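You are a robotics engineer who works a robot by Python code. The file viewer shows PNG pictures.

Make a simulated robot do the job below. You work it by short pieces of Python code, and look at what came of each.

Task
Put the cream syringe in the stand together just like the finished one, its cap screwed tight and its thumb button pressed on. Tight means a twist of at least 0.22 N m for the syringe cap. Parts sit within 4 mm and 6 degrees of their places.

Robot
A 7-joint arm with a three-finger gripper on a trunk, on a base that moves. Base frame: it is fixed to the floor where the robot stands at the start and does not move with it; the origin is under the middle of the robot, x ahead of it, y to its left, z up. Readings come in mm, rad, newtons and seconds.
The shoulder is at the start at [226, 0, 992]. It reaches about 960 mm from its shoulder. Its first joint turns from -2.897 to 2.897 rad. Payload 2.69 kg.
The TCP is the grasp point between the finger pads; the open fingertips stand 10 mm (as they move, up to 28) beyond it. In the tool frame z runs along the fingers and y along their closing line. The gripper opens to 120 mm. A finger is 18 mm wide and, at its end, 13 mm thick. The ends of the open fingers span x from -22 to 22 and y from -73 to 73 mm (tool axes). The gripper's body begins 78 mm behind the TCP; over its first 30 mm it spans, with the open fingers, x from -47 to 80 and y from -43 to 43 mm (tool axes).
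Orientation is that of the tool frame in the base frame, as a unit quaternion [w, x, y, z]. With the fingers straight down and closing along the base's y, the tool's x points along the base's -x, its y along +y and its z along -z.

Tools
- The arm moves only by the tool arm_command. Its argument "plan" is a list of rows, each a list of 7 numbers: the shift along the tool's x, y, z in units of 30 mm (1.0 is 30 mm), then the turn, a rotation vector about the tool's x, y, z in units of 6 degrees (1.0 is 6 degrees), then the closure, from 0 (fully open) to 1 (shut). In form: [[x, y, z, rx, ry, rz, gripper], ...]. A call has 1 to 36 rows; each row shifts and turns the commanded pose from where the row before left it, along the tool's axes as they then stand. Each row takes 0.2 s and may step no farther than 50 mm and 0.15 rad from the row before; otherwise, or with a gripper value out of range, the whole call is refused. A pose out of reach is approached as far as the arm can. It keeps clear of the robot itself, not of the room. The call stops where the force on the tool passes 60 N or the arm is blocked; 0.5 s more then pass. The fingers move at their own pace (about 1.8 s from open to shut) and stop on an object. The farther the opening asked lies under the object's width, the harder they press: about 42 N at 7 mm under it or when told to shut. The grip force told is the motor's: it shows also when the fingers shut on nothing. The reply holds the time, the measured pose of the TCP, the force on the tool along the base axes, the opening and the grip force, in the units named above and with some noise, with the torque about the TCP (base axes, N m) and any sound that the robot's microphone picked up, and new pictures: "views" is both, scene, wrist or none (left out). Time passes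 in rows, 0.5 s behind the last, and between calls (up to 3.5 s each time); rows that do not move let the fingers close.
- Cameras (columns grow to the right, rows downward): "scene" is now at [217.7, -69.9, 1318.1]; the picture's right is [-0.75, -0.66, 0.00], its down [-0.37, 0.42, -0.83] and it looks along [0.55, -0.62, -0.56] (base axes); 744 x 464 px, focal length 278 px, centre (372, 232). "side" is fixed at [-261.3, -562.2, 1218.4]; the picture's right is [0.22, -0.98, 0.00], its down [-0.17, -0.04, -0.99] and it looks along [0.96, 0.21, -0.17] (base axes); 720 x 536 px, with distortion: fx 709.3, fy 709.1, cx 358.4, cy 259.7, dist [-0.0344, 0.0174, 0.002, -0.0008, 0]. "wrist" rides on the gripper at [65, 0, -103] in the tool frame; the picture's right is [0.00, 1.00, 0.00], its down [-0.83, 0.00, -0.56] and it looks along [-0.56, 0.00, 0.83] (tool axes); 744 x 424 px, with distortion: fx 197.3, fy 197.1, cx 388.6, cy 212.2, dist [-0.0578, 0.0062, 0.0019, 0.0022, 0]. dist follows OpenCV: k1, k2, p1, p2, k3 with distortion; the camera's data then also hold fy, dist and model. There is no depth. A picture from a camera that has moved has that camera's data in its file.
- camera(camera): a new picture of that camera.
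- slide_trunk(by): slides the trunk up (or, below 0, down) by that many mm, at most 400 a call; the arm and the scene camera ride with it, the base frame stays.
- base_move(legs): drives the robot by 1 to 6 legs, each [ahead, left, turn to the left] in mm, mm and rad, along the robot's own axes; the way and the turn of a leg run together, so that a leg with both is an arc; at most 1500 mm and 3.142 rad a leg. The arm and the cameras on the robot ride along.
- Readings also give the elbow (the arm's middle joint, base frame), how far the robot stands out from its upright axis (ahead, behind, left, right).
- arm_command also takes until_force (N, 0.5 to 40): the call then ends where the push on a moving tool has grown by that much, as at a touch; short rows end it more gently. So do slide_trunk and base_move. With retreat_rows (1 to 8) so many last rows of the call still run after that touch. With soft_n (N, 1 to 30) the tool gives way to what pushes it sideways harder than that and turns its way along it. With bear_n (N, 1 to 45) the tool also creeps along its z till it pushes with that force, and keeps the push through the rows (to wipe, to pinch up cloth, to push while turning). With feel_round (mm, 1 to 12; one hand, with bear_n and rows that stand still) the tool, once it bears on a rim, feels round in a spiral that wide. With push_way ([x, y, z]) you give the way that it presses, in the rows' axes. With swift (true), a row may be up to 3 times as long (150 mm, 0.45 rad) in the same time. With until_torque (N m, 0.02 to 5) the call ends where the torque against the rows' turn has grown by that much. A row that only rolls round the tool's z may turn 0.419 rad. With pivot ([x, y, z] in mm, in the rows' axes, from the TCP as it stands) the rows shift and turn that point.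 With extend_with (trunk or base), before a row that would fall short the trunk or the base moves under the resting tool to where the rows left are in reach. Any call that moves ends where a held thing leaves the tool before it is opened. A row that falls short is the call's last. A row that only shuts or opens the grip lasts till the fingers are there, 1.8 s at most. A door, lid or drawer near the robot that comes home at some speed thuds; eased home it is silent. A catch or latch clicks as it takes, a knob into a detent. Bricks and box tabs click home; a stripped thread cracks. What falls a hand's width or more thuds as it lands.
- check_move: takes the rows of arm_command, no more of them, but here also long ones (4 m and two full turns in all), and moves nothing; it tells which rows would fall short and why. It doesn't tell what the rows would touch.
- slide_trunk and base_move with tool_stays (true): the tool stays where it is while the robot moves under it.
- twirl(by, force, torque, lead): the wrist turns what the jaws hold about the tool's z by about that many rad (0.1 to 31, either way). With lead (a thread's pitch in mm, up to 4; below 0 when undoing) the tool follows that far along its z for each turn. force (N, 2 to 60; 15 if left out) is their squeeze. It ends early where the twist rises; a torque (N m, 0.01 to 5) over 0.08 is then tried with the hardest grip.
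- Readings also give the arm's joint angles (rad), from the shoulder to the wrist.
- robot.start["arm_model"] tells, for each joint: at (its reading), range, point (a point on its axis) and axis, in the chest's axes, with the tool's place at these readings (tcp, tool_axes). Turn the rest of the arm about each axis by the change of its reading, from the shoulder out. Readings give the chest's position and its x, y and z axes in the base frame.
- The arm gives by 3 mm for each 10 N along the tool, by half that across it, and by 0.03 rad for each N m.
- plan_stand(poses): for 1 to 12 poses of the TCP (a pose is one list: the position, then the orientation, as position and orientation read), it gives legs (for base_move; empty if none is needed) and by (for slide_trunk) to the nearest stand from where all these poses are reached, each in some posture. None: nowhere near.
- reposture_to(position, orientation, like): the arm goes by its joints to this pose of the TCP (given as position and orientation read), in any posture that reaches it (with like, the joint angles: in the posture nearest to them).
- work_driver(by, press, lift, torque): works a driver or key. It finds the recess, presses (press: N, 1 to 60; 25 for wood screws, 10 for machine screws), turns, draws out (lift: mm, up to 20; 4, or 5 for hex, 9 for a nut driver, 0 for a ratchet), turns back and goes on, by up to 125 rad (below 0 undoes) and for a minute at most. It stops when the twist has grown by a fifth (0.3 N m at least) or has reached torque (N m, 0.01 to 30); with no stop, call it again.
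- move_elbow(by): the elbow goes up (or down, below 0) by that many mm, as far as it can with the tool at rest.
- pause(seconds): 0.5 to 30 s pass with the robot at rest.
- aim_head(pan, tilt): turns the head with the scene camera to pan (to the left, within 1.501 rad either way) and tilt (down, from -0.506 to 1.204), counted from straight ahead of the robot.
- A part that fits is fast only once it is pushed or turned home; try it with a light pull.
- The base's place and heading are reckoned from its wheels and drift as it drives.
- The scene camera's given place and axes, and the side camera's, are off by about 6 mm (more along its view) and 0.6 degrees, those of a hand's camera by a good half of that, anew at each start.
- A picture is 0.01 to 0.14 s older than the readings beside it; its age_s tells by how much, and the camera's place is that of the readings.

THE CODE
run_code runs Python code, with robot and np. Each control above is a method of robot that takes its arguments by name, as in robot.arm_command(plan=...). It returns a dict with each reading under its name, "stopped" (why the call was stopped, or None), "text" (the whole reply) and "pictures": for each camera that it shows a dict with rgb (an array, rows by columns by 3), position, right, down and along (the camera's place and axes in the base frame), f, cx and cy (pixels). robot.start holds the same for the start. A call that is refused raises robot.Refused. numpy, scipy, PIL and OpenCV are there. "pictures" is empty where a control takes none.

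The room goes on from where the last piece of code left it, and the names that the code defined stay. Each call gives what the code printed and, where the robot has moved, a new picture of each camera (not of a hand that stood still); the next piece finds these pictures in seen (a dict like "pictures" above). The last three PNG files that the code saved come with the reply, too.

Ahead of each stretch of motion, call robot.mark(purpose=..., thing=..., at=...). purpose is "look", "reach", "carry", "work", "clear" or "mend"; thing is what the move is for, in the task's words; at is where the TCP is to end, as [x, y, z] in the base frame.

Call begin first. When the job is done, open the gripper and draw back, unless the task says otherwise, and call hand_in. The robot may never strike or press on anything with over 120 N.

Request:
begin()

```text
The code runs in /workdir/runs/start0.
time_s: 0.0
position: [492.6, -60.1, 1000.7]
orientation: [0.001, 0.0, 1.0, 0.0]
wrist_force: [-0.3, -0.5, -0.9]
torque: [0.02, 0.01, 0.02]
finger_gap: 119.8
finger_force: 0.1
joint angles: [-0.949, 1.778, 0.862, 2.272, 0.918, 1.932, 1.618]
elbow: [450.7, 265.6, 1091.1]
trunk travel left (down, up): [-569.0, 45.0]
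robot x, y, heading: [0.3, 1.4, 0.002]
stands out: [547.0, 306.0, 338.0, 306.0]
chest position: [125.8, 0.1, 991.2]
chest axes: [[1.0, 0.0, 0.0], [0.0, 1.0, 0.0], [0.0, 0.0, 1.0]]
head pan, tilt: [-0.848, 0.6]
at 0 s; pictures: scene, wrist, side
```

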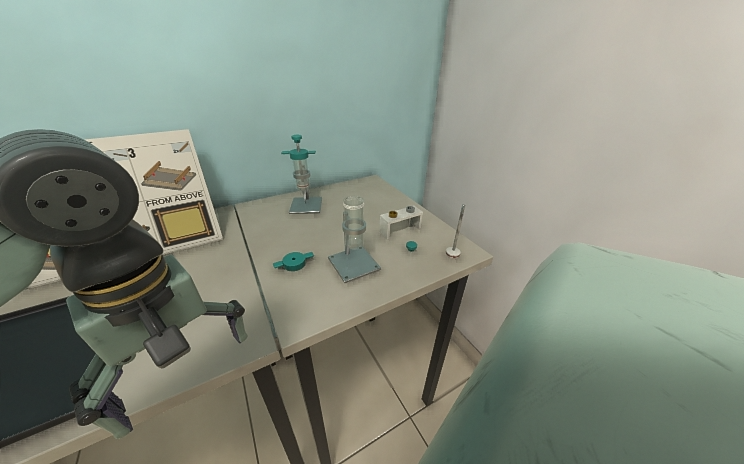

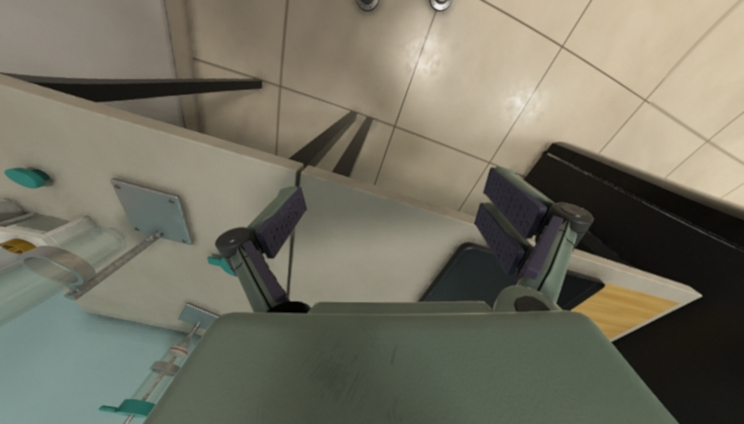

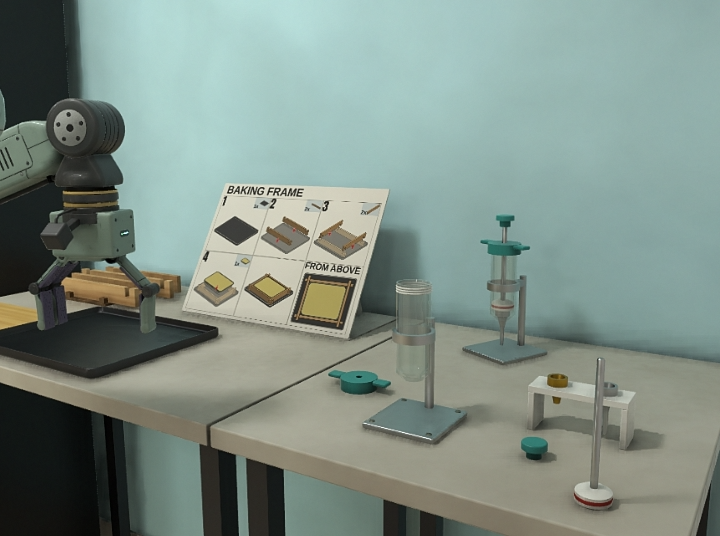

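```python
import cv2, json
from PIL import Image
S=robot.start
print(S.keys())
for k,p in S['pictures'].items():
    print(k,{kk:(vv if kk!='rgb' else vv.shape) for kk,vv in p.items()})
print(S['arm_model'])
def crop(p,box,sc,name):
    im=Image.fromarray(p['rgb'] if isinstance(p,dict) else p).crop(box)
    im=im.resize((int(im.width*sc),int(im.height*sc)),Image.BICUBIC); im.save(name)
crop(S['pictures']['side'],(440,200,660,460),4,'a.png')
crop(S['pictures']['side'],(310,260,490,460),5,'b.png')
crop(S['pictures']['scene'],(260,120,500,300),5,'c.png')
```

```text
dict_keys(['stopped', 'text', 'time_s', 'position', 'orientation', 'wrist_force', 'torque', 'finger_gap', 'finger_force', 'joint angles', 'elbow', 'trunk travel left (down, up)', 'robot x, y, heading', 'stands out', 'chest position', 'chest axes', 'head pan, tilt', 'pictures', 'arm_model'])
scene {'position': array([ 217.7,  -69.9, 1318.1]), 'right': array([-0.7496, -0.6619,  0.    ]), 'down': array([-0.3738,  0.4233, -0.8253]), 'along': array([ 0.5463, -0.6186, -0.5647]), 'f': 278.4, 'cx': 372.0, 'cy': 232.0, 'age_s': 0.018, 'rgb': (464, 744, 3)}
wrist {'position': array([ 429.2,  -62.2, 1104. ]), 'right': array([-5.5e-03,  1.0e+00, -7.0e-04]), 'down': array([0.83  , 0.0049, 0.5578]), 'along': array([ 0.5578,  0.0025, -0.83  ]), 'f': 197.3, 'cx': 388.6, 'cy': 212.2, 'fy': 197.1, 'dist': array([-0.0578,  0.0062,  0.0019,  0.0022,  0.    ]), 'model': 'radial', 'age_s': 0.017, 'rgb': (424, 744, 3)}
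side {'position': array([-261.3, -562.2, 1218.4]), 'right': array([ 0.2178, -0.976 ,  0.    ]), 'down': array([-0.1672, -0.0373, -0.9852]), 'along': array([ 0.9616,  0.2146, -0.1713]), 'f': 709.3, 'cx': 358.4, 'cy': 259.7, 'fy': 709.1, 'dist': array([-0.0344,  0.0174,  0.002 , -0.0008,  0.    ]), 'model': 'radial', 'age_s': 0.08, 'rgb': (536, 720, 3)}
{'at': [-0.94894, 1.77884, 0.86254, 2.27242, 0.91857, 1.93156, 1.61827], 'range': [[-2.86234, 2.86234], [-1.15192, 2.16421], [-2.56563, 2.56563], [0.03491, 2.56563], [-2.86234, 2.86234], [-2.00713, 2.00713], [-3.00197, 3.00197]], 'point': [[100.0, 0.0, 100.0], [100.0, 0.0, 0.0], [161.6, 85.9, 22.3], [324.2, 266.8, 96.8], [356.9, 168.0, 157.5], [367.6, -60.8, 243.9], [367.7, -60.8, 173.9]], 'axis': [[0.0, 0.0, -1.0], [0.8128, -0.5826, 0.0], [0.57, 0.7952, 0.2066], [0.6201, -0.2514, -0.7431], [0.0437, -0.9347, 0.3527], [0.9989, 0.0471, 0.0009], [0.0009, 0.0003, -1.0]], 'slides': [False, False, False, False, False, False, False], 'tcp': [367.8, -60.7, 8.5], 'tool_axes': [[-1.0, 0.0004, -0.0009], [0.0004, 1.0, 0.0003], [0.0009, 0.0003, -1.0]]}
at 0 s; pictures: a.png, b.png, c.png
```

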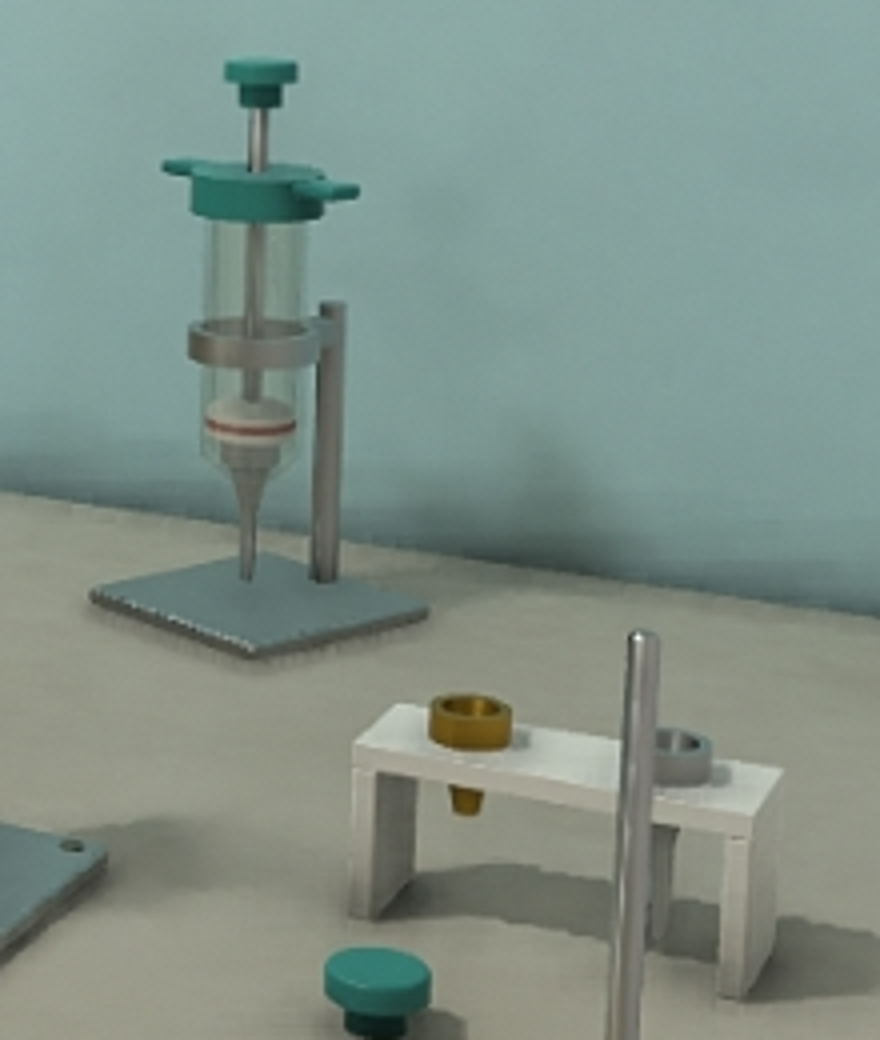

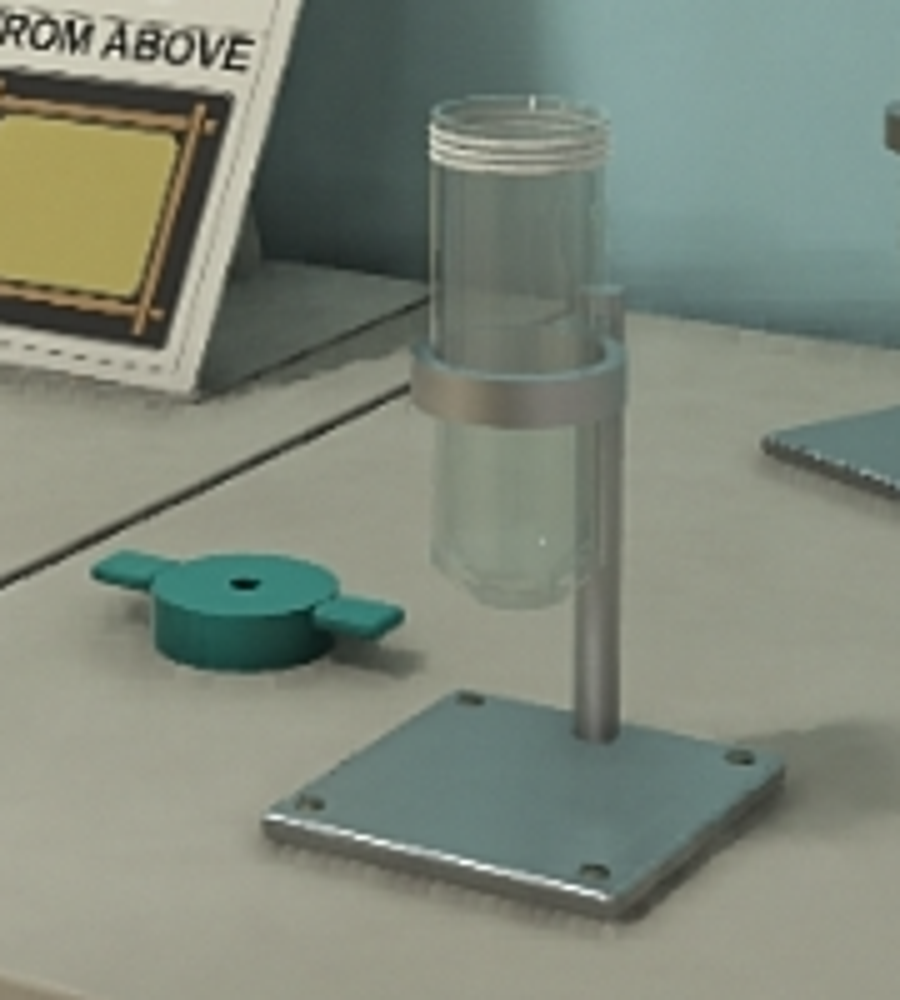

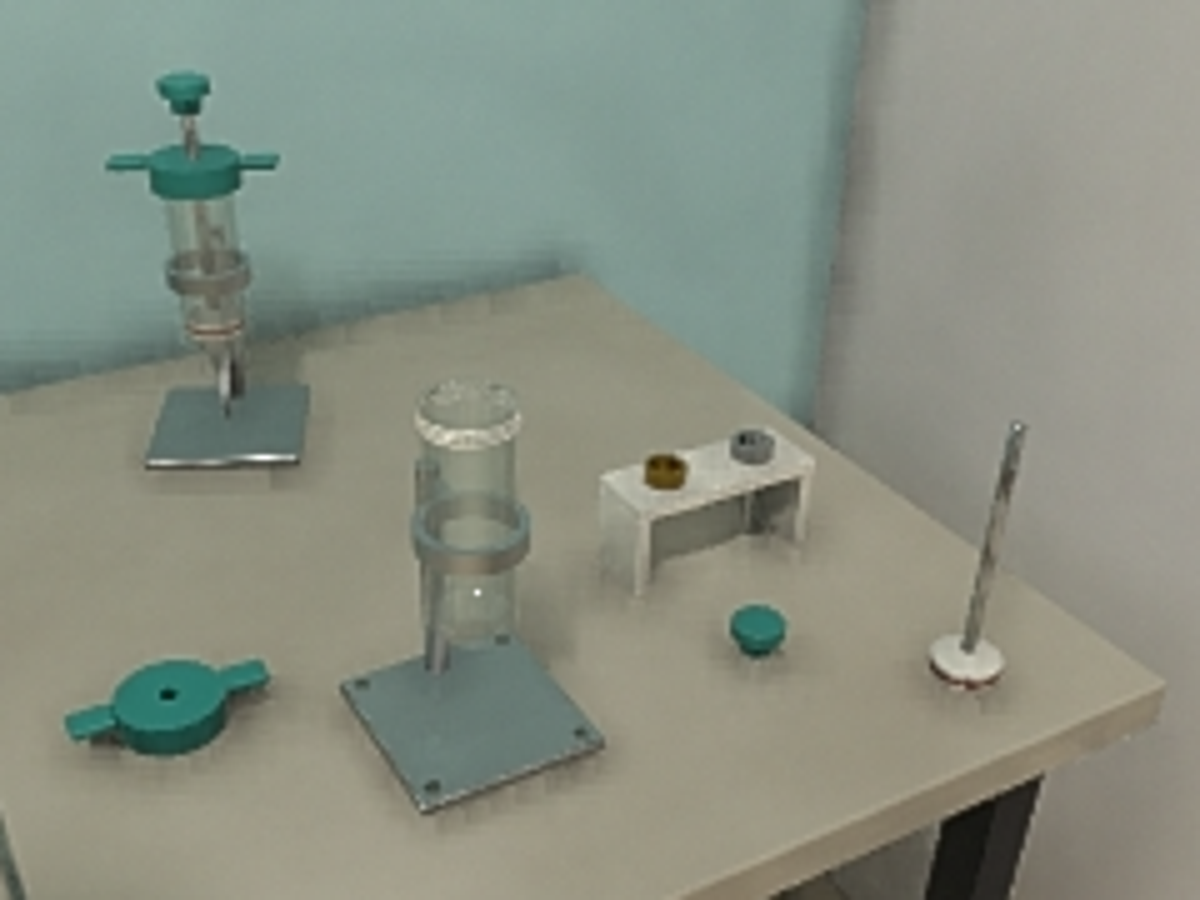

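```python
def grab(cam,n=6):
    ps=[robot.camera(camera=cam)['pictures'][cam] for _ in range(n)]
    p=dict(ps[-1]); p['rgb']=np.mean([q['rgb'].astype(float) for q in ps],0).round().astype(np.uint8)
    for k in ['position','right','down','along']: p[k]=np.mean([q[k] for q in ps],0)
    return p
def Kd(p):
    K=np.array([[p['f'],0,p['cx']],[0,p.get('fy',p['f']),p['cy']],[0,0,1.]]); d=np.array(p.get('dist',np.zeros(5)),float)
    return K,d
def Rc(p): return np.array([p['right'],p['down'],p['along']],float)
def ray(p,uv):
    K,d=Kd(p)
    x=cv2.undistortPointsIter(np.array([[uv]],float),K,d,None,None,(3,100,1e-9))[0,0]
    r=Rc(p).T@np.array([x[0],x[1],1]); return np.array(p['position'],float),r/np.linalg.norm(r)
def proj(p,X):
    K,d=Kd(p); X=np.atleast_2d(X).astype(float)
    Xc=(X-p['position'])@Rc(p).T
    return cv2.projectPoints(Xc,np.zeros(3),np.zeros(3),K,d)[0][:,0]
def tri(obs):
    A=np.zeros((3,3));b=np.zeros(3);rs=[]
    for p,uv in obs:
        o,r=ray(p,uv);M=np.eye(3)-np.outer(r,r);A+=M;b+=M@o;rs.append((o,M))
    X=np.linalg.solve(A,b);return X.round(1),[round(float(np.linalg.norm(M@(X-o))),1) for o,M in rs]
def onz(p,uv,z):
    o,r=ray(p,uv);return o+r*(z-o[2])/r[2]
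from PIL import ImageDraw
def gcrop(p,box,sc,name,step=10,pts=None,gain=1.0):
    a=p['rgb'] if isinstance(p,dict) else p
    if gain!=1: a=np.clip(a.astype(float)*gain,0,255).astype(np.uint8)
    im=Image.fromarray(a).crop(box)
    im=im.resize((int(im.width*sc),int(im.height*sc)),Image.BICUBIC)
    d=ImageDraw.Draw(im)
    for u in range((box[0]//step+1)*step,box[2],step):
        x=(u+.5-box[0])*sc; d.line([(x,0),(x,8)],fill=(255,0,0)); d.text((x+2,8),str(u),fill=(255,0,0))
    for v in range((box[1]//step+1)*step,box[3],step):
        y=(v+.5-box[1])*sc; d.line([(0,y),(8,y)],fill=(255,0,0)); d.text((10,y-5),str(v),fill=(255,0,0))
    if pts is not None:
        for u,v in pts:
            x=(u+.5-box[0])*sc;y=(v+.5-box[1])*sc; d.ellipse([x-1,y-1,x+1,y+1],fill=(255,0,255))
    im.save(name)
side0=grab('side'); scene0=grab('scene'); wrist0=grab('wrist')
print(side0['position'],scene0['position'],wrist0['position'])
gcrop(side0,(500,340,660,520),6,'a.png')
gcrop(side0,(450,205,560,375),6,'b.png')
gcrop(wrist0,(0,140,260,424),4,'c.png')
```

```text
[-261.3 -562.2 1218.4] [ 217.7  -69.9 1318.1] [ 429.2  -62.2 1104. ]
at 0 s; pictures: a.png, b.png, c.png
```

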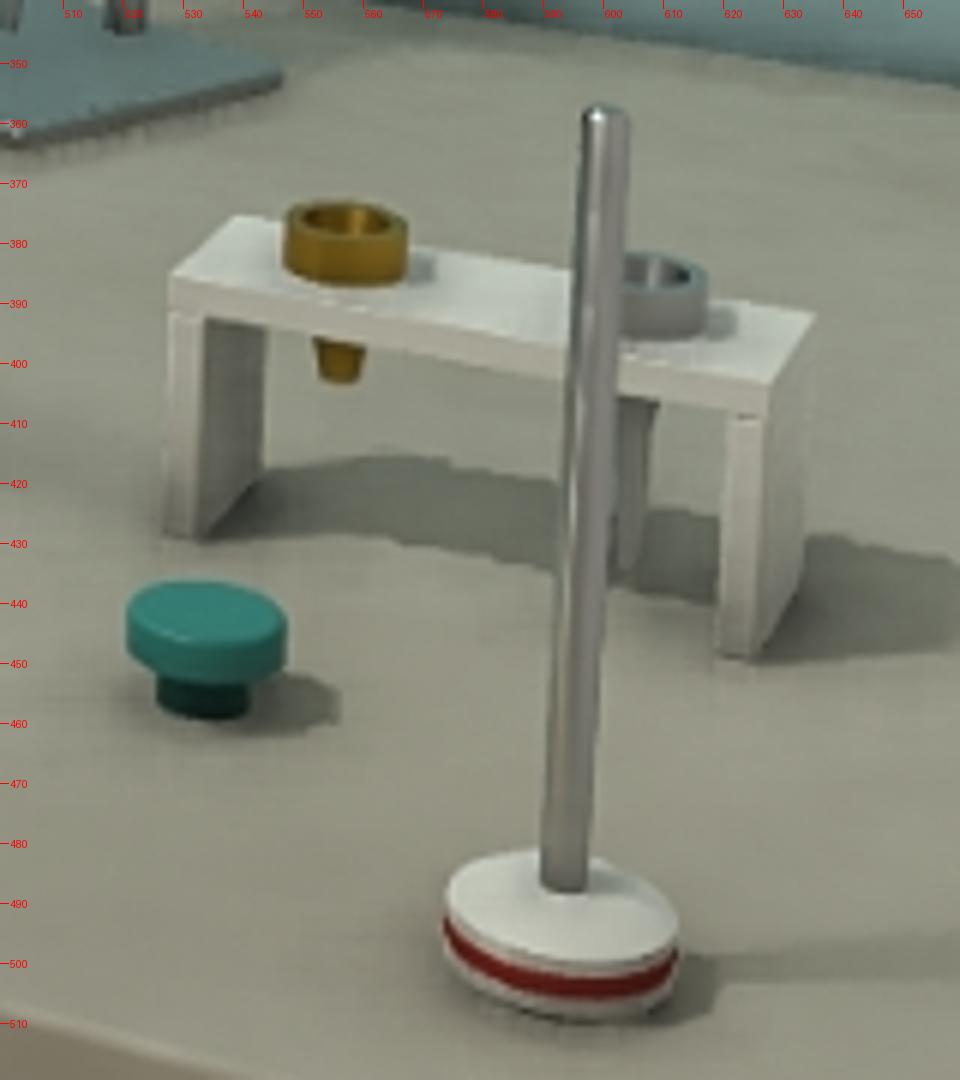

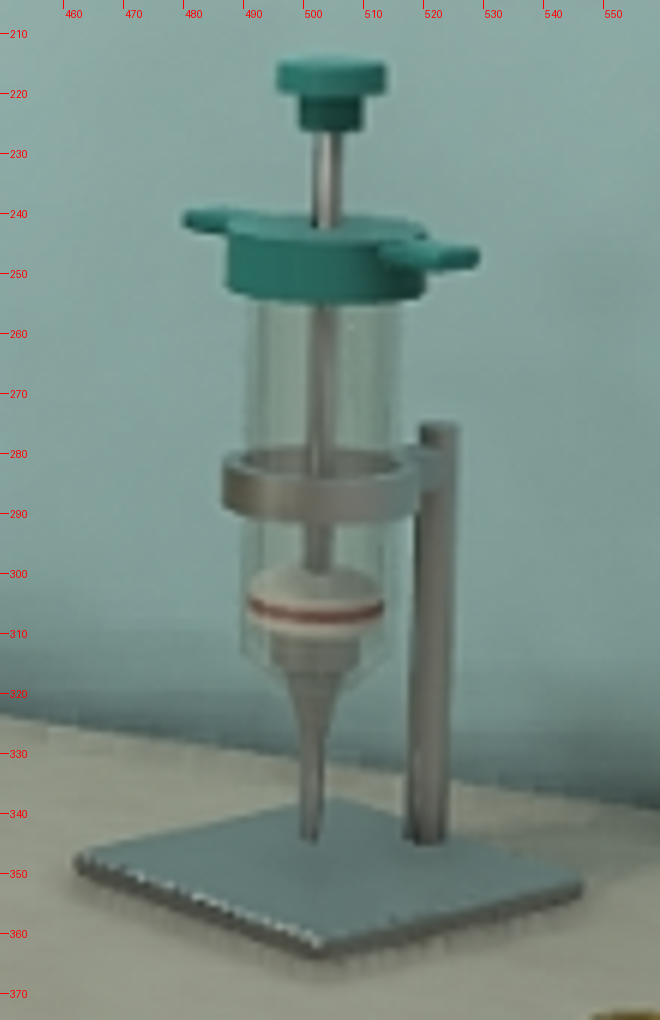

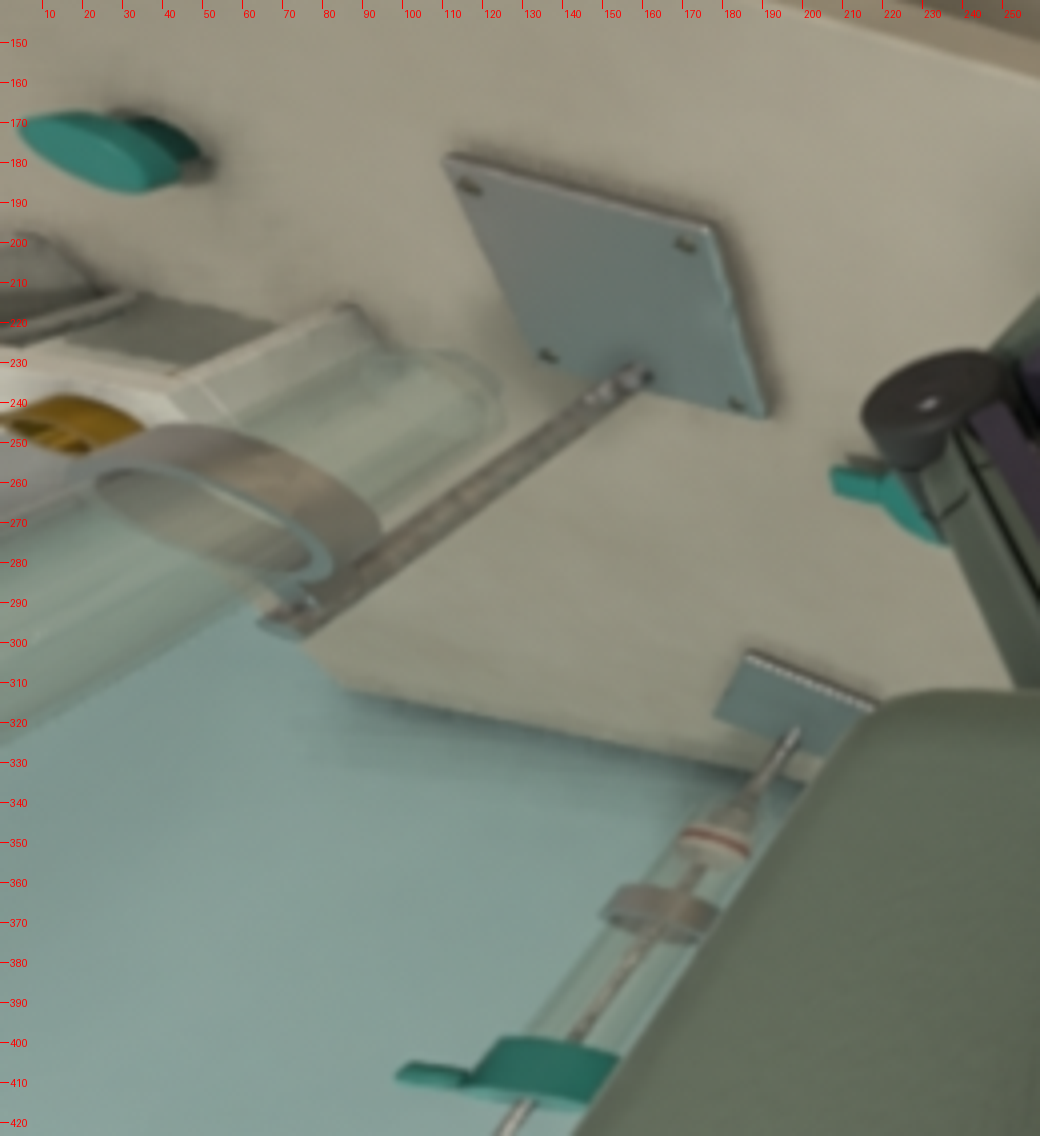

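```python
gcrop(side0,(320,270,480,450),6,'a.png')
gcrop(scene0,(370,190,480,270),10,'b.png')
gcrop(scene0,(265,125,390,290),7,'c.png')
```

```text
at 0 s; pictures: a.png, b.png, c.png
```

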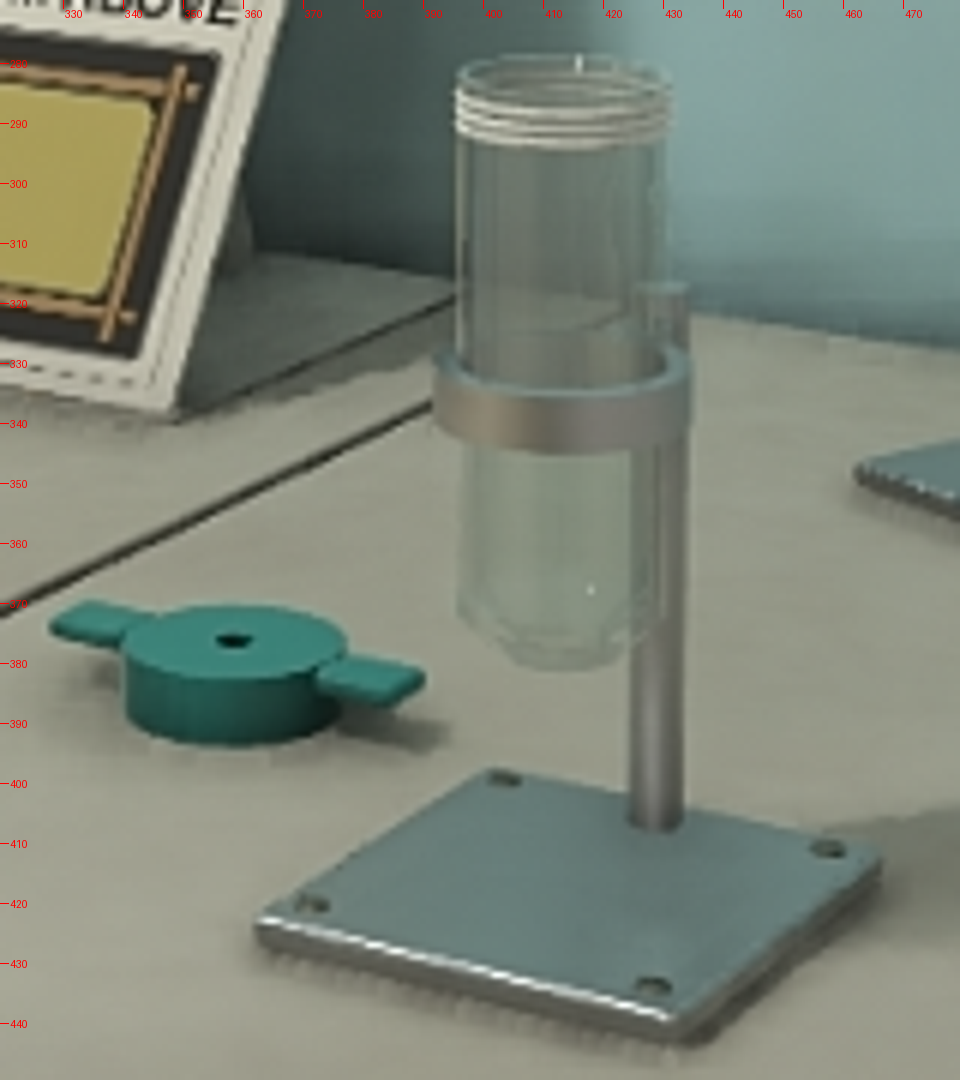

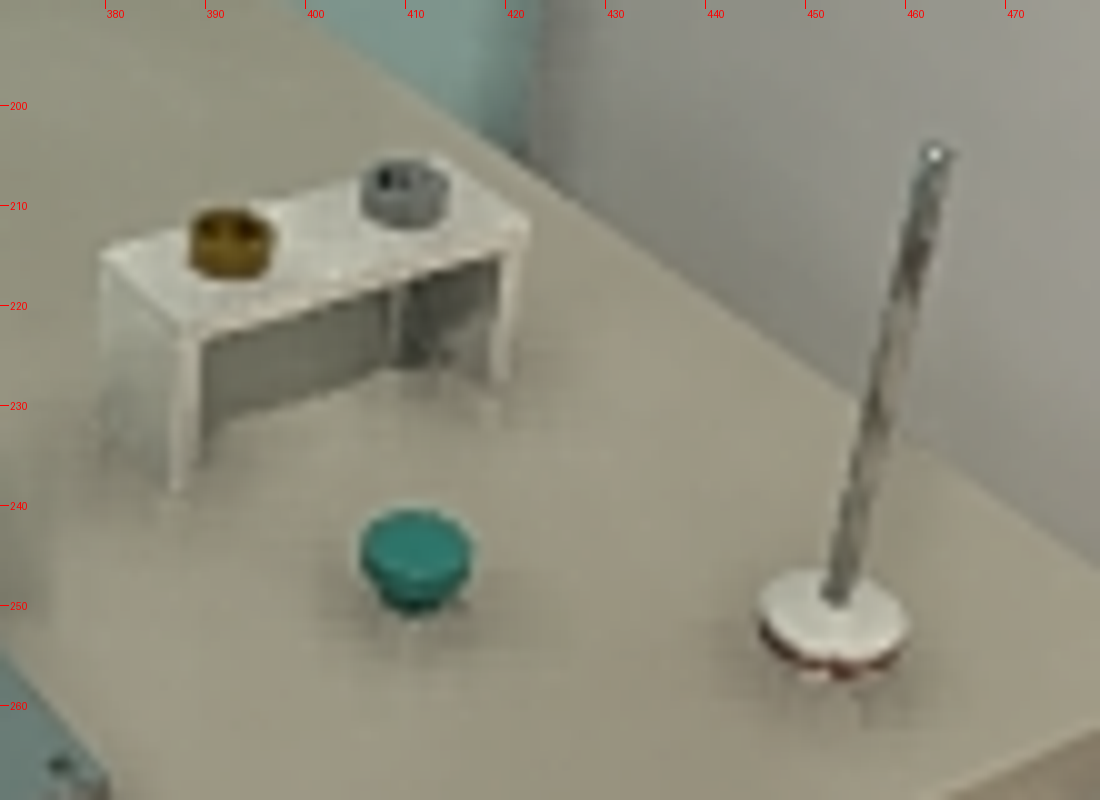

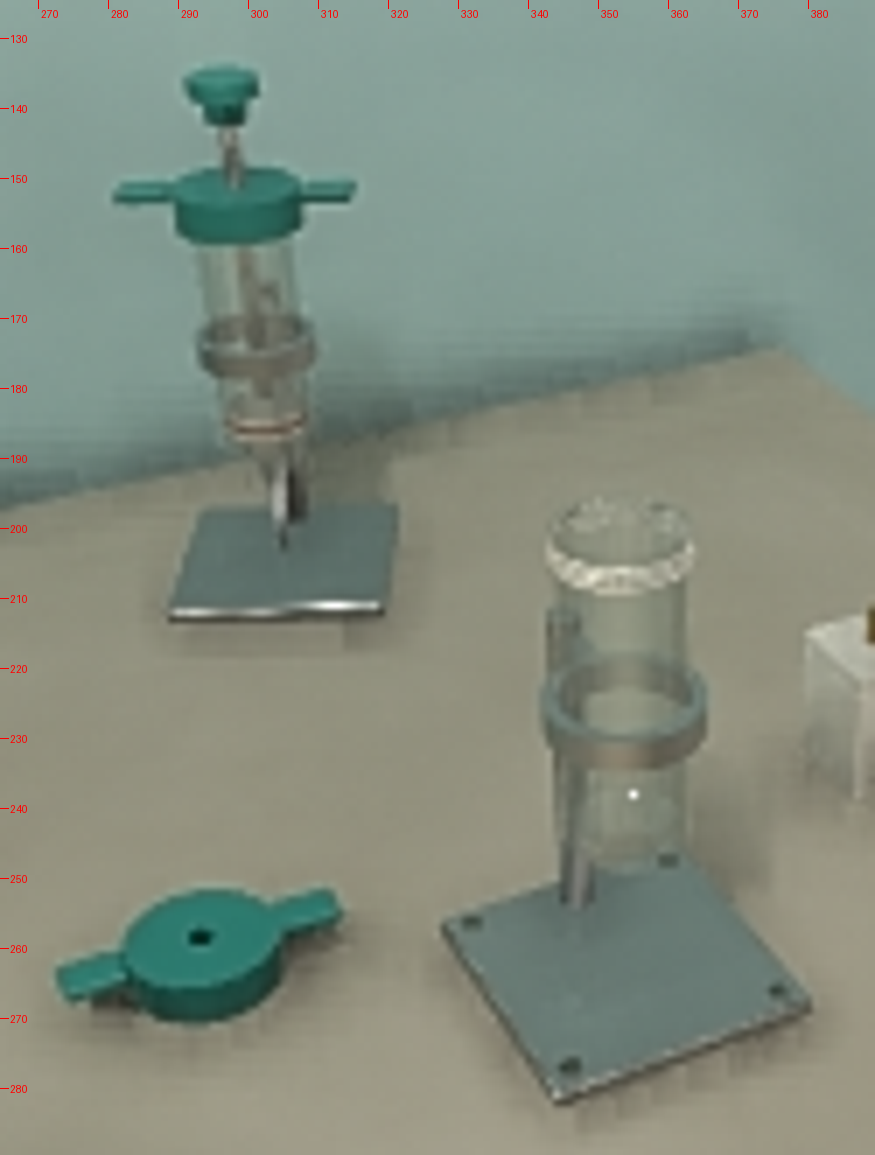

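```python
P0={
'caphole':dict(side=(358.3,376.2),scene=(293.2,258.4)),
'sFL':dict(side=(403.5,399.2),scene=(331.9,256.1),wrist=(183.8,240.8)),
'sFR':dict(side=(457.5,411.0),scene=(359.9,247.4),wrist=(136.3,228.3)),
'sNL':dict(side=(371.3,420.2),scene=(345.9,276.8),wrist=(170.8,200.8)),
'sNR':dict(side=(428.3,433.8),scene=(375.6,265.9),wrist=(116.5,186)),
'barrel':dict(side=(413.3,282.2),scene=(353.1,200.5)),
'ring':dict(side=(413.2,330.2),scene=(353.6,224.1)),
'button':dict(side=(533.8,441.5),scene=(411.1,244.1),wrist=(22,178.3)),
'rodtop':dict(side=(600.5,357.8),scene=(463,204.7)),
'rodbot':dict(side=(593.5,487),scene=(453.2,249.3)),
'grey':dict(side=(607,384.8),scene=(410,207.7)),
'gold':dict(side=(557.2,376),scene=(392.7,212.6)),
'fbutton':dict(side=(504.8,215.2),scene=(296.1,135.5)),
'fcap':dict(side=(503.9,242.2),scene=(298.2,151)),
'ftip':dict(side=(501.3,344.6),scene=(305,202.8)),
}
C0=dict(side=side0,scene=scene0,wrist=wrist0)
for k,v in P0.items():
    print(k,tri([(C0[c],uv) for c,uv in v.items() if c!='wrist']), tri([(C0[c],uv) for c,uv in v.items()]) if 'wrist' in v else '')
```

```text
caphole (array([ 722.8, -342.9,  868.1]), [0.8, 0.8]) 
sFL (array([ 665.1, -419.8,  859.9]), [0.5, 0.5]) (array([ 656.3, -419.7,  864. ]), [1.6, 5.5, 4.4])
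sFR (array([ 637.8, -496.2,  859.2]), [0.4, 0.4]) (array([ 628.6, -495.2,  864. ]), [2.0, 5.8, 4.6])
sNL (array([ 583.4, -390.8,  859.5]), [0.2, 0.2]) (array([ 574.5, -390.8,  864.3]), [2.1, 5.9, 4.8])
sNR (array([ 556.8, -467.3,  859.1]), [0.3, 0.3]) (array([ 547.9, -466.4,  864.4]), [2.4, 6.2, 5.0])
barrel (array([ 598.3, -440. , 1038.6]), [1.0, 1.0]) 
ring (array([ 600.7, -440.6,  976.7]), [0.4, 0.4]) 
button (array([ 537.7, -592. ,  868. ]), [1.8, 1.8]) (array([ 529.1, -589.7,  873.2]), [2.8, 6.5, 5.0])
rodtop (array([ 440.7, -647.9, 1002.3]), [2.9, 2.9]) 
rodbot (array([ 442.7, -649.6,  865.7]), [1.9, 1.9]) 
grey (array([ 606.3, -678.2,  919. ]), [2.3, 2.3]) 
gold (array([ 625.4, -620.3,  919.9]), [1.8, 1.8]) 
fbutton (array([ 932.7, -544.8, 1091. ]), [0.8, 0.8]) 
fcap (array([ 933.8, -544.8, 1045.3]), [0.6, 0.6]) 
ftip (array([ 942.3, -546.3,  865.4]), [0.4, 0.4])
at 0 s; pictures: none, as the robot has not moved
```

```python
from scipy.spatial.transform import Rotation as Rot
from scipy.optimize import least_squares
np.set_printoptions(suppress=True,precision=3,linewidth=150)
for n,uv in dict(NL=(282,349),NR=(493,257),FR=(376,174),wingL=(273.5,265),wingR=(312.5,253.5)).items(): print(n,onz(scene0,uv,850 if n[0]!='w' else 868))
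print('legs',onz(wrist0,(355,114),0),onz(wrist0,(370,119),0),onz(wrist0,(262,85),0),'wall',onz(wrist0,(195,100),0),onz(wrist0,(185,10),0))
AM=S['arm_model']; q0=np.array(AM['at']); rng=np.array(AM['range'])
def fk(q):
    R=np.eye(3);t=np.zeros(3);pts=[]
    for i in range(7):
        a=np.array(AM['axis'][i]);a=a/np.linalg.norm(a);p=np.array(AM['point'][i])
        pts.append(R@p+t)
        Ri=Rot.from_rotvec(a*(q[i]-q0[i])).as_matrix()
        t=R@(p-Ri@p)+t;R=R@Ri
    return R@np.array(AM['tcp'])+t,R@np.array(AM['tool_axes']).T,np.array(pts)
def Rz(a): return Rot.from_rotvec([0,0,a]).as_matrix()
def tool(az,tilt=0):
    # az: azimuth of tool x (deg); tilt>0: fingers lean away from the camera side (camera goes under)
    a=np.radians(az);x=np.array([np.cos(a),np.sin(a),0]);z=np.array([0,0,-1.]);y=np.cross(z,x)
    return np.array([x,y,z]).T@Rot.from_rotvec([0,-np.radians(tilt),0]).as_matrix()
def ik(P,R,base,qi,zc=1036):
    Rb=Rz(base[2]);c=np.array([base[0],base[1],0])+Rb@np.array([125.8,0,zc])
    Pl=Rb.T@(np.array(P)-c);Rl=Rb.T@R
    mid=rng.mean(1);hw=(rng[:,1]-rng[:,0])/2
    def f(q):
        p,r,_=fk(q);return np.r_[p-Pl,300*Rot.from_matrix(r.T@Rl).as_rotvec(),1.0*((q-mid)/hw)**8,0.2*(q-qi)]
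    s=least_squares(f,np.clip(qi,rng[:,0]+1e-3,rng[:,1]-1e-3),bounds=(rng[:,0],rng[:,1]))
    return s.x,np.linalg.norm(s.fun[:6]),Rb@fk(s.x)[2][3]+c
for base in [(110,-80,-0.7),(130,-110,-0.7),(80,-120,-0.6)]:
    print(base);q=q0.copy()
    for n,P,R,q7 in [('noz',(606,-678,938),tool(140),None),('nozup',(606,-678,1080),tool(140),None),('bar',(600,-440,1130),tool(140),None),('rod',(441,-648,990),tool(130,35),None),('rodup',(600,-440,1195),tool(140,35),None),('roddn',(600,-440,1075),tool(140,35),None),('cap',(723,-343,880),tool(63),-2.3),('capup',(600,-440,1125),tool(63),-2.8),('but',(538,-592,885),tool(140),1.5)]:
        if q7 is not None:q[6]=q7
        q,e,el=ik(P,R,base,q);print(' ',n,q.round(2),round(e,1),el.round())
gcrop(wrist0,(190,140,620,330),2.5,'a.png',step=20,gain=1.5)
gcrop(side0,(10,190,180,345),6,'b.png',gain=1.3)
```

```text
NL [ 542.01  -186.331  850.   ]
NR [ 354.682 -706.138  850.   ]
FR [ 948.765 -923.594  850.   ]
wingL [ 738.916 -296.972  868.   ]
wingR [ 703.04  -388.224  868.   ]
legs [ 564.853 -234.936    0.   ] [ 589.217 -158.889    0.   ] [ 423.501 -683.275    0.   ] wall [  473.103 -1068.265     0.   ] [ 123.595 -944.247    0.   ]
(110, -80, -0.7)
  noz [-0.53  1.84  1.5   1.51  1.31  1.66  2.14] 0.0 [ 618. -319. 1134.]
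  nozup [-0.46  2.02  1.38  1.26  1.18  1.86  2.23] 0.0 [ 586. -336. 1198.]
  bar [-1.18  2.06  1.03  1.79  0.93  1.92  2.27] 0.0 [ 570. -109. 1222.]
  rod [-0.58  1.85  1.23  2.3   1.74  1.64  1.57] 0.0 [ 618. -300. 1148.]
  rodup [-1.33  1.96  0.67  2.06  1.26  1.74  2.18] 0.0 [ 556.  -52. 1197.]
  roddn [-1.42  1.81  0.85  2.36  1.42  1.57  2.08] 0.0 [ 560.  -20. 1144.]
  cap [-1.43  1.77  1.5   1.95  1.36  1.56 -2.32] 0.0 [ 568.  -16. 1111.]
  capup [-1.19  2.07  1.04  1.8   0.93  1.9  -2.66] 0.0 [ 568. -107. 1223.]
  but [-0.75  1.78  1.48  1.98  1.34  1.57  1.9 ] 0.0 [ 636. -244. 1113.]
(130, -110, -0.7)
  noz [-0.61  1.84  1.46  1.66  1.29  1.65  2.07] 0.0 [ 645. -320. 1135.]
  nozup [-0.55  2.02  1.32  1.43  1.15  1.86  2.15] 0.0 [ 615. -336. 1199.]
  bar [-1.29  2.06  0.96  1.88  0.88  1.92  2.26] 0.0 [ 576. -109. 1223.]
  rod [-0.6   1.87  1.18  2.39  1.69  1.66  1.49] 0.0 [ 637. -321. 1156.]
  rodup [-1.44  1.95  0.6   2.12  1.18  1.73  2.19] 0.0 [ 554.  -52. 1197.]
  roddn [-1.53  1.8   0.78  2.43  1.33  1.56  2.1 ] 0.0 [ 555.  -19. 1143.]
  cap [-1.54  1.77  1.48  2.04  1.35  1.56 -2.31] 0.0 [ 565.  -18. 1111.]
  capup [-1.3   2.07  0.97  1.9   0.87  1.89 -2.67] 0.0 [ 573. -106. 1225.]
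  but [-0.81  1.78  1.45  2.1   1.33  1.57  1.84] 0.0 [ 656. -250. 1114.]
(80, -120, -0.6)
  noz [-0.5   1.84  1.49  1.54  1.3   1.66  2.17] 0.0 [ 607. -319. 1134.]
  nozup [-0.43  2.02  1.37  1.3   1.17  1.86  2.26] 0.0 [ 577. -337. 1198.]
  bar [-1.15  2.06  1.03  1.78  0.93  1.92  2.35] 0.0 [ 546. -112. 1222.]
  rod [-0.57  1.84  1.2   2.35  1.73  1.62  1.61] 0.0 [ 609. -290. 1145.]
  rodup [-1.31  1.94  0.67  2.05  1.25  1.72  2.26] 0.0 [ 528.  -52. 1190.]
  roddn [-1.4   1.79  0.85  2.35  1.4   1.55  2.17] 0.0 [ 528.  -18. 1135.]
  cap [-1.37  1.77  1.5   1.91  1.36  1.57 -2.25] 0.0 [ 545.  -28. 1110.]
  capup [-1.16  2.06  1.04  1.8   0.93  1.91 -2.59] 0.0 [ 544. -110. 1222.]
  but [-0.72  1.78  1.48  2.01  1.34  1.57  1.95] 0.0 [ 620. -240. 1113.]
at 0 s; pictures: a.png, b.png
```

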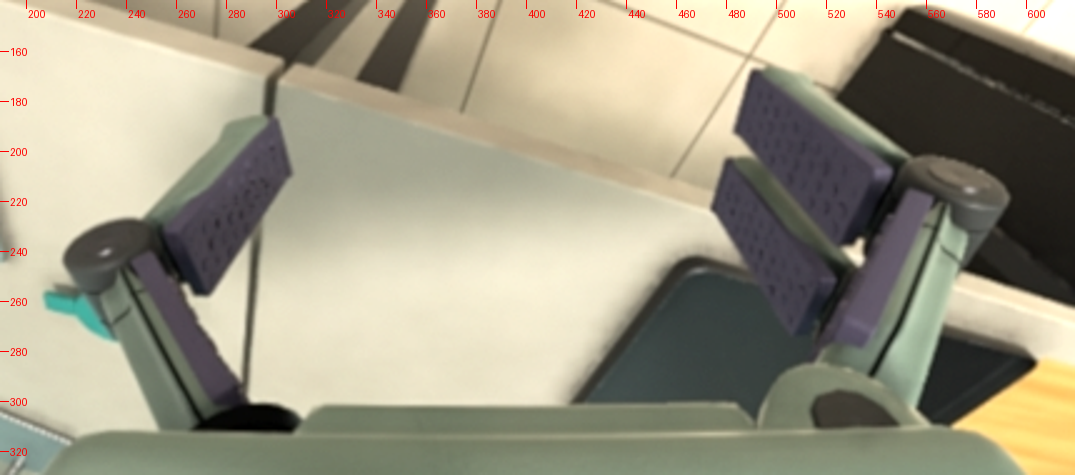

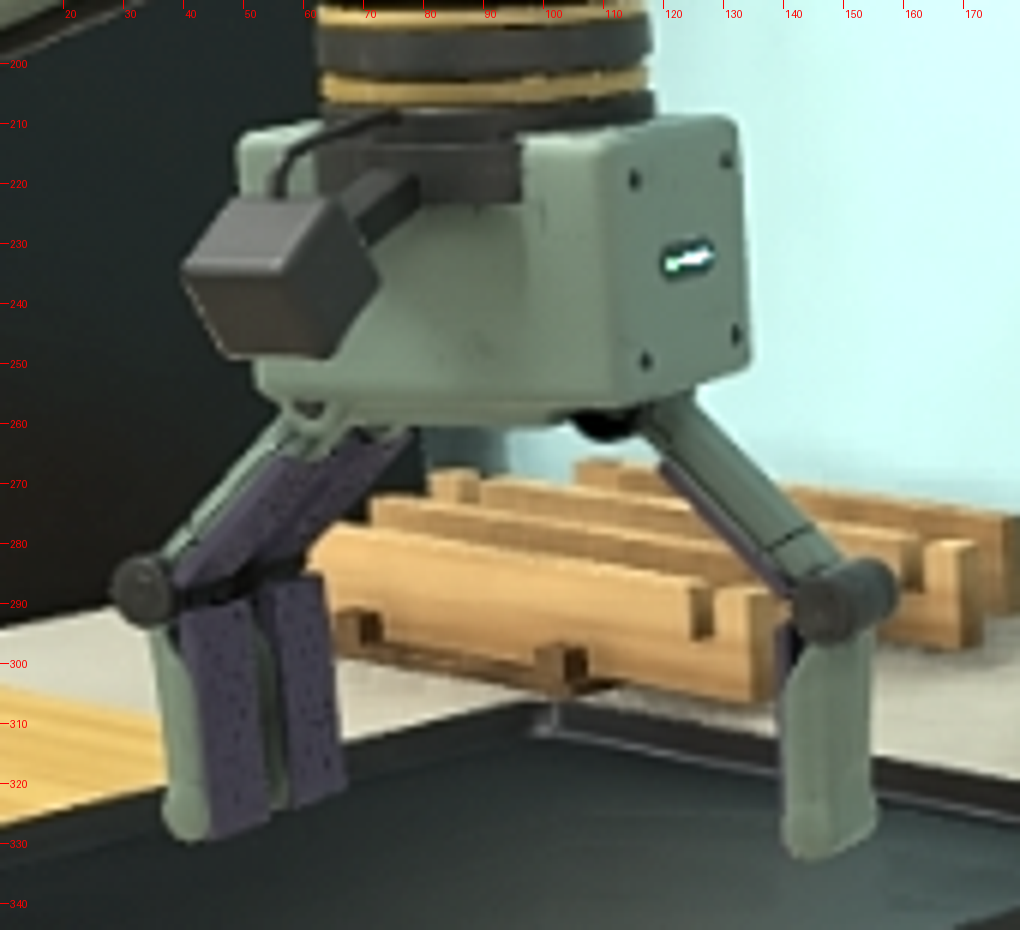

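```python
def show(r):
    print({k:r[k] for k in ['stopped','time_s','position','orientation','wrist_force','torque','finger_gap','finger_force','joint angles'] if k in r})
robot.mark(purpose="reach",thing="long grey nozzle of the cream syringe",at=[456,-436,1045])
r=robot.slide_trunk(by=44); show(r)
r=robot.base_move(legs=[[125,-54,-0.65]]); print(r['text'])
robot.mark(purpose="look",thing="cream syringe parts",at=list(r['position']))
r=robot.aim_head(pan=-0.1,tilt=0.68); print(r['text'])
last=r
```

```text
{'stopped': None, 'time_s': 1.2, 'position': [494.3, -59.6, 1043.5], 'orientation': [0.0, 0.0, 1.0, 0.0], 'wrist_force': [0.1, 0.5, 0.3], 'torque': [0.03, 0.02, 0.01], 'finger_gap': 119.8, 'finger_force': 0.1, 'joint angles': [-0.948, 1.773, 0.864, 2.276, 0.923, 1.932, 1.616]}
time_s: 3.5
position: [451.9, -441.1, 1045.5]
orientation: [0.001, 0.325, 0.946, 0.0]
wrist_force: [-0.1, 0.7, -0.5]
torque: [-0.02, -0.03, 0.01]
finger_gap: 119.8
finger_force: 0.0
joint angles: [-0.948, 1.775, 0.864, 2.274, 0.922, 1.932, 1.616]
elbow: [619.5, -158.4, 1133.2]
trunk travel left (down, up): [-614.0, -1.0]
robot x, y, heading: [100.9, -86.7, -0.665]
stands out: [547.0, 306.0, 338.0, 306.0]
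chest position: [199.4, -166.3, 1036.2]
chest axes: [[0.7888, -0.6147, 0.0004], [0.6147, 0.7888, -0.0001], [-0.0002, 0.0003, 1.0]]
head pan, tilt: [-0.848, 0.6]
time_s: 5.0
position: [451.0, -440.5, 1043.0]
orientation: [0.001, 0.325, 0.946, 0.0]
wrist_force: [-0.6, -0.8, -0.2]
torque: [0.0, -0.02, -0.01]
finger_gap: 119.8
finger_force: 0.0
joint angles: [-0.948, 1.775, 0.864, 2.274, 0.922, 1.932, 1.616]
elbow: [618.4, -156.8, 1133.4]
trunk travel left (down, up): [-614.0, -1.0]
robot x, y, heading: [101.0, -87.0, -0.667]
stands out: [547.0, 306.0, 338.0, 306.0]
chest position: [199.7, -166.8, 1036.2]
chest axes: [[0.7885, -0.6151, 0.0], [0.6151, 0.7885, 0.0], [0.0, 0.0, 1.0]]
head pan, tilt: [-0.099, 0.679]
at 5 s; pictures: scene, wrist, side
```

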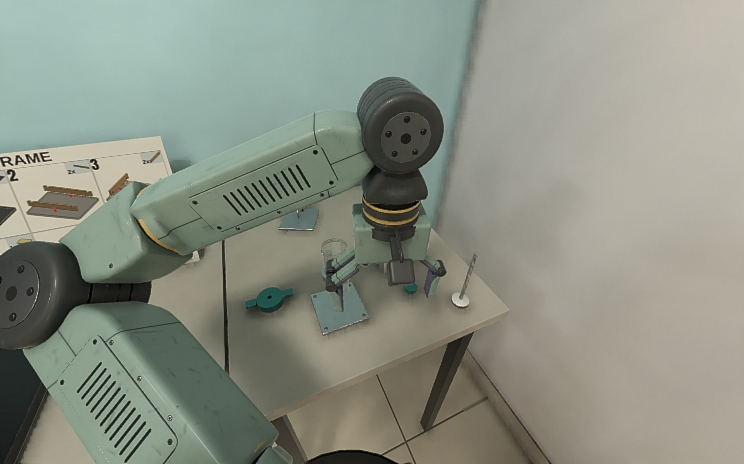

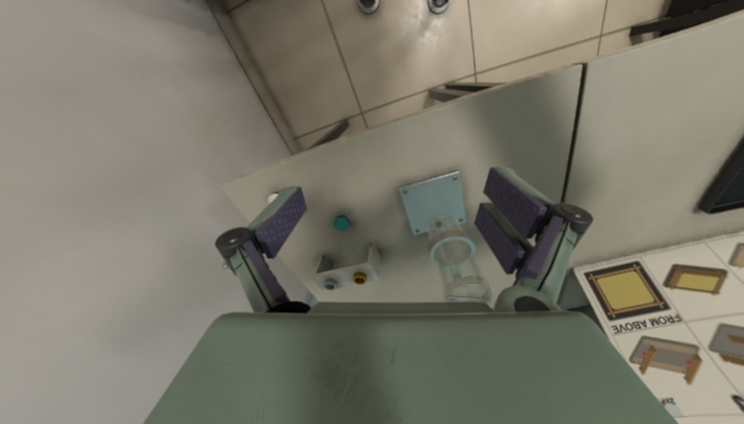

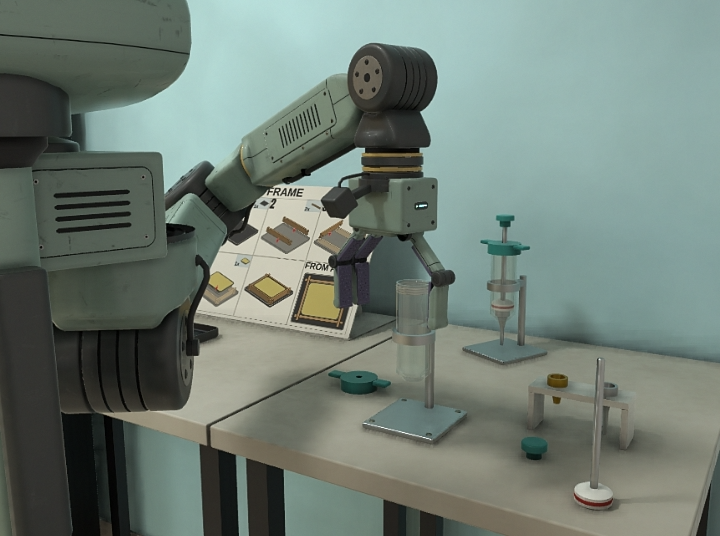

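```python
r=robot.camera(camera='wrist'); print(r.keys()); print(r['text'])
for i in range(4):
    r=robot.camera(camera='wrist');p=r['pictures']['wrist'];print(r.get('position'),p['position'],p['right'],p['along'])
side1=grab('side'); scene1=grab('scene'); wrist1=grab('wrist')
print(seen['wrist']['position'],scene1['position'],last['position'],last['orientation'])
gcrop(wrist1,(300,160,510,310),5,'a.png')
gcrop(scene1,(310,230,490,345),6,'b.png')
gcrop(side1,(315,165,470,340),6,'c.png',gain=1.3)
```

```text
dict_keys(['stopped', 'text', 'taken', 'pictures'])
taken
None [ 400.9 -400.7 1147.4] [0.612 0.791 0.   ] [ 0.441 -0.341 -0.831]
None [ 400.9 -400.7 1147.4] [0.612 0.791 0.   ] [ 0.441 -0.341 -0.831]
None [ 400.9 -400.7 1147.4] [0.612 0.791 0.   ] [ 0.441 -0.341 -0.831]
None [ 400.9 -400.7 1147.4] [0.612 0.791 0.   ] [ 0.441 -0.341 -0.831]
[ 400.9 -400.7 1147.4] [ 287.9 -247.9 1355.9] [451.0, -440.5, 1043.0] [0.001, 0.325, 0.946, 0.0]
at 5 s; pictures: a.png, b.png, c.png
```

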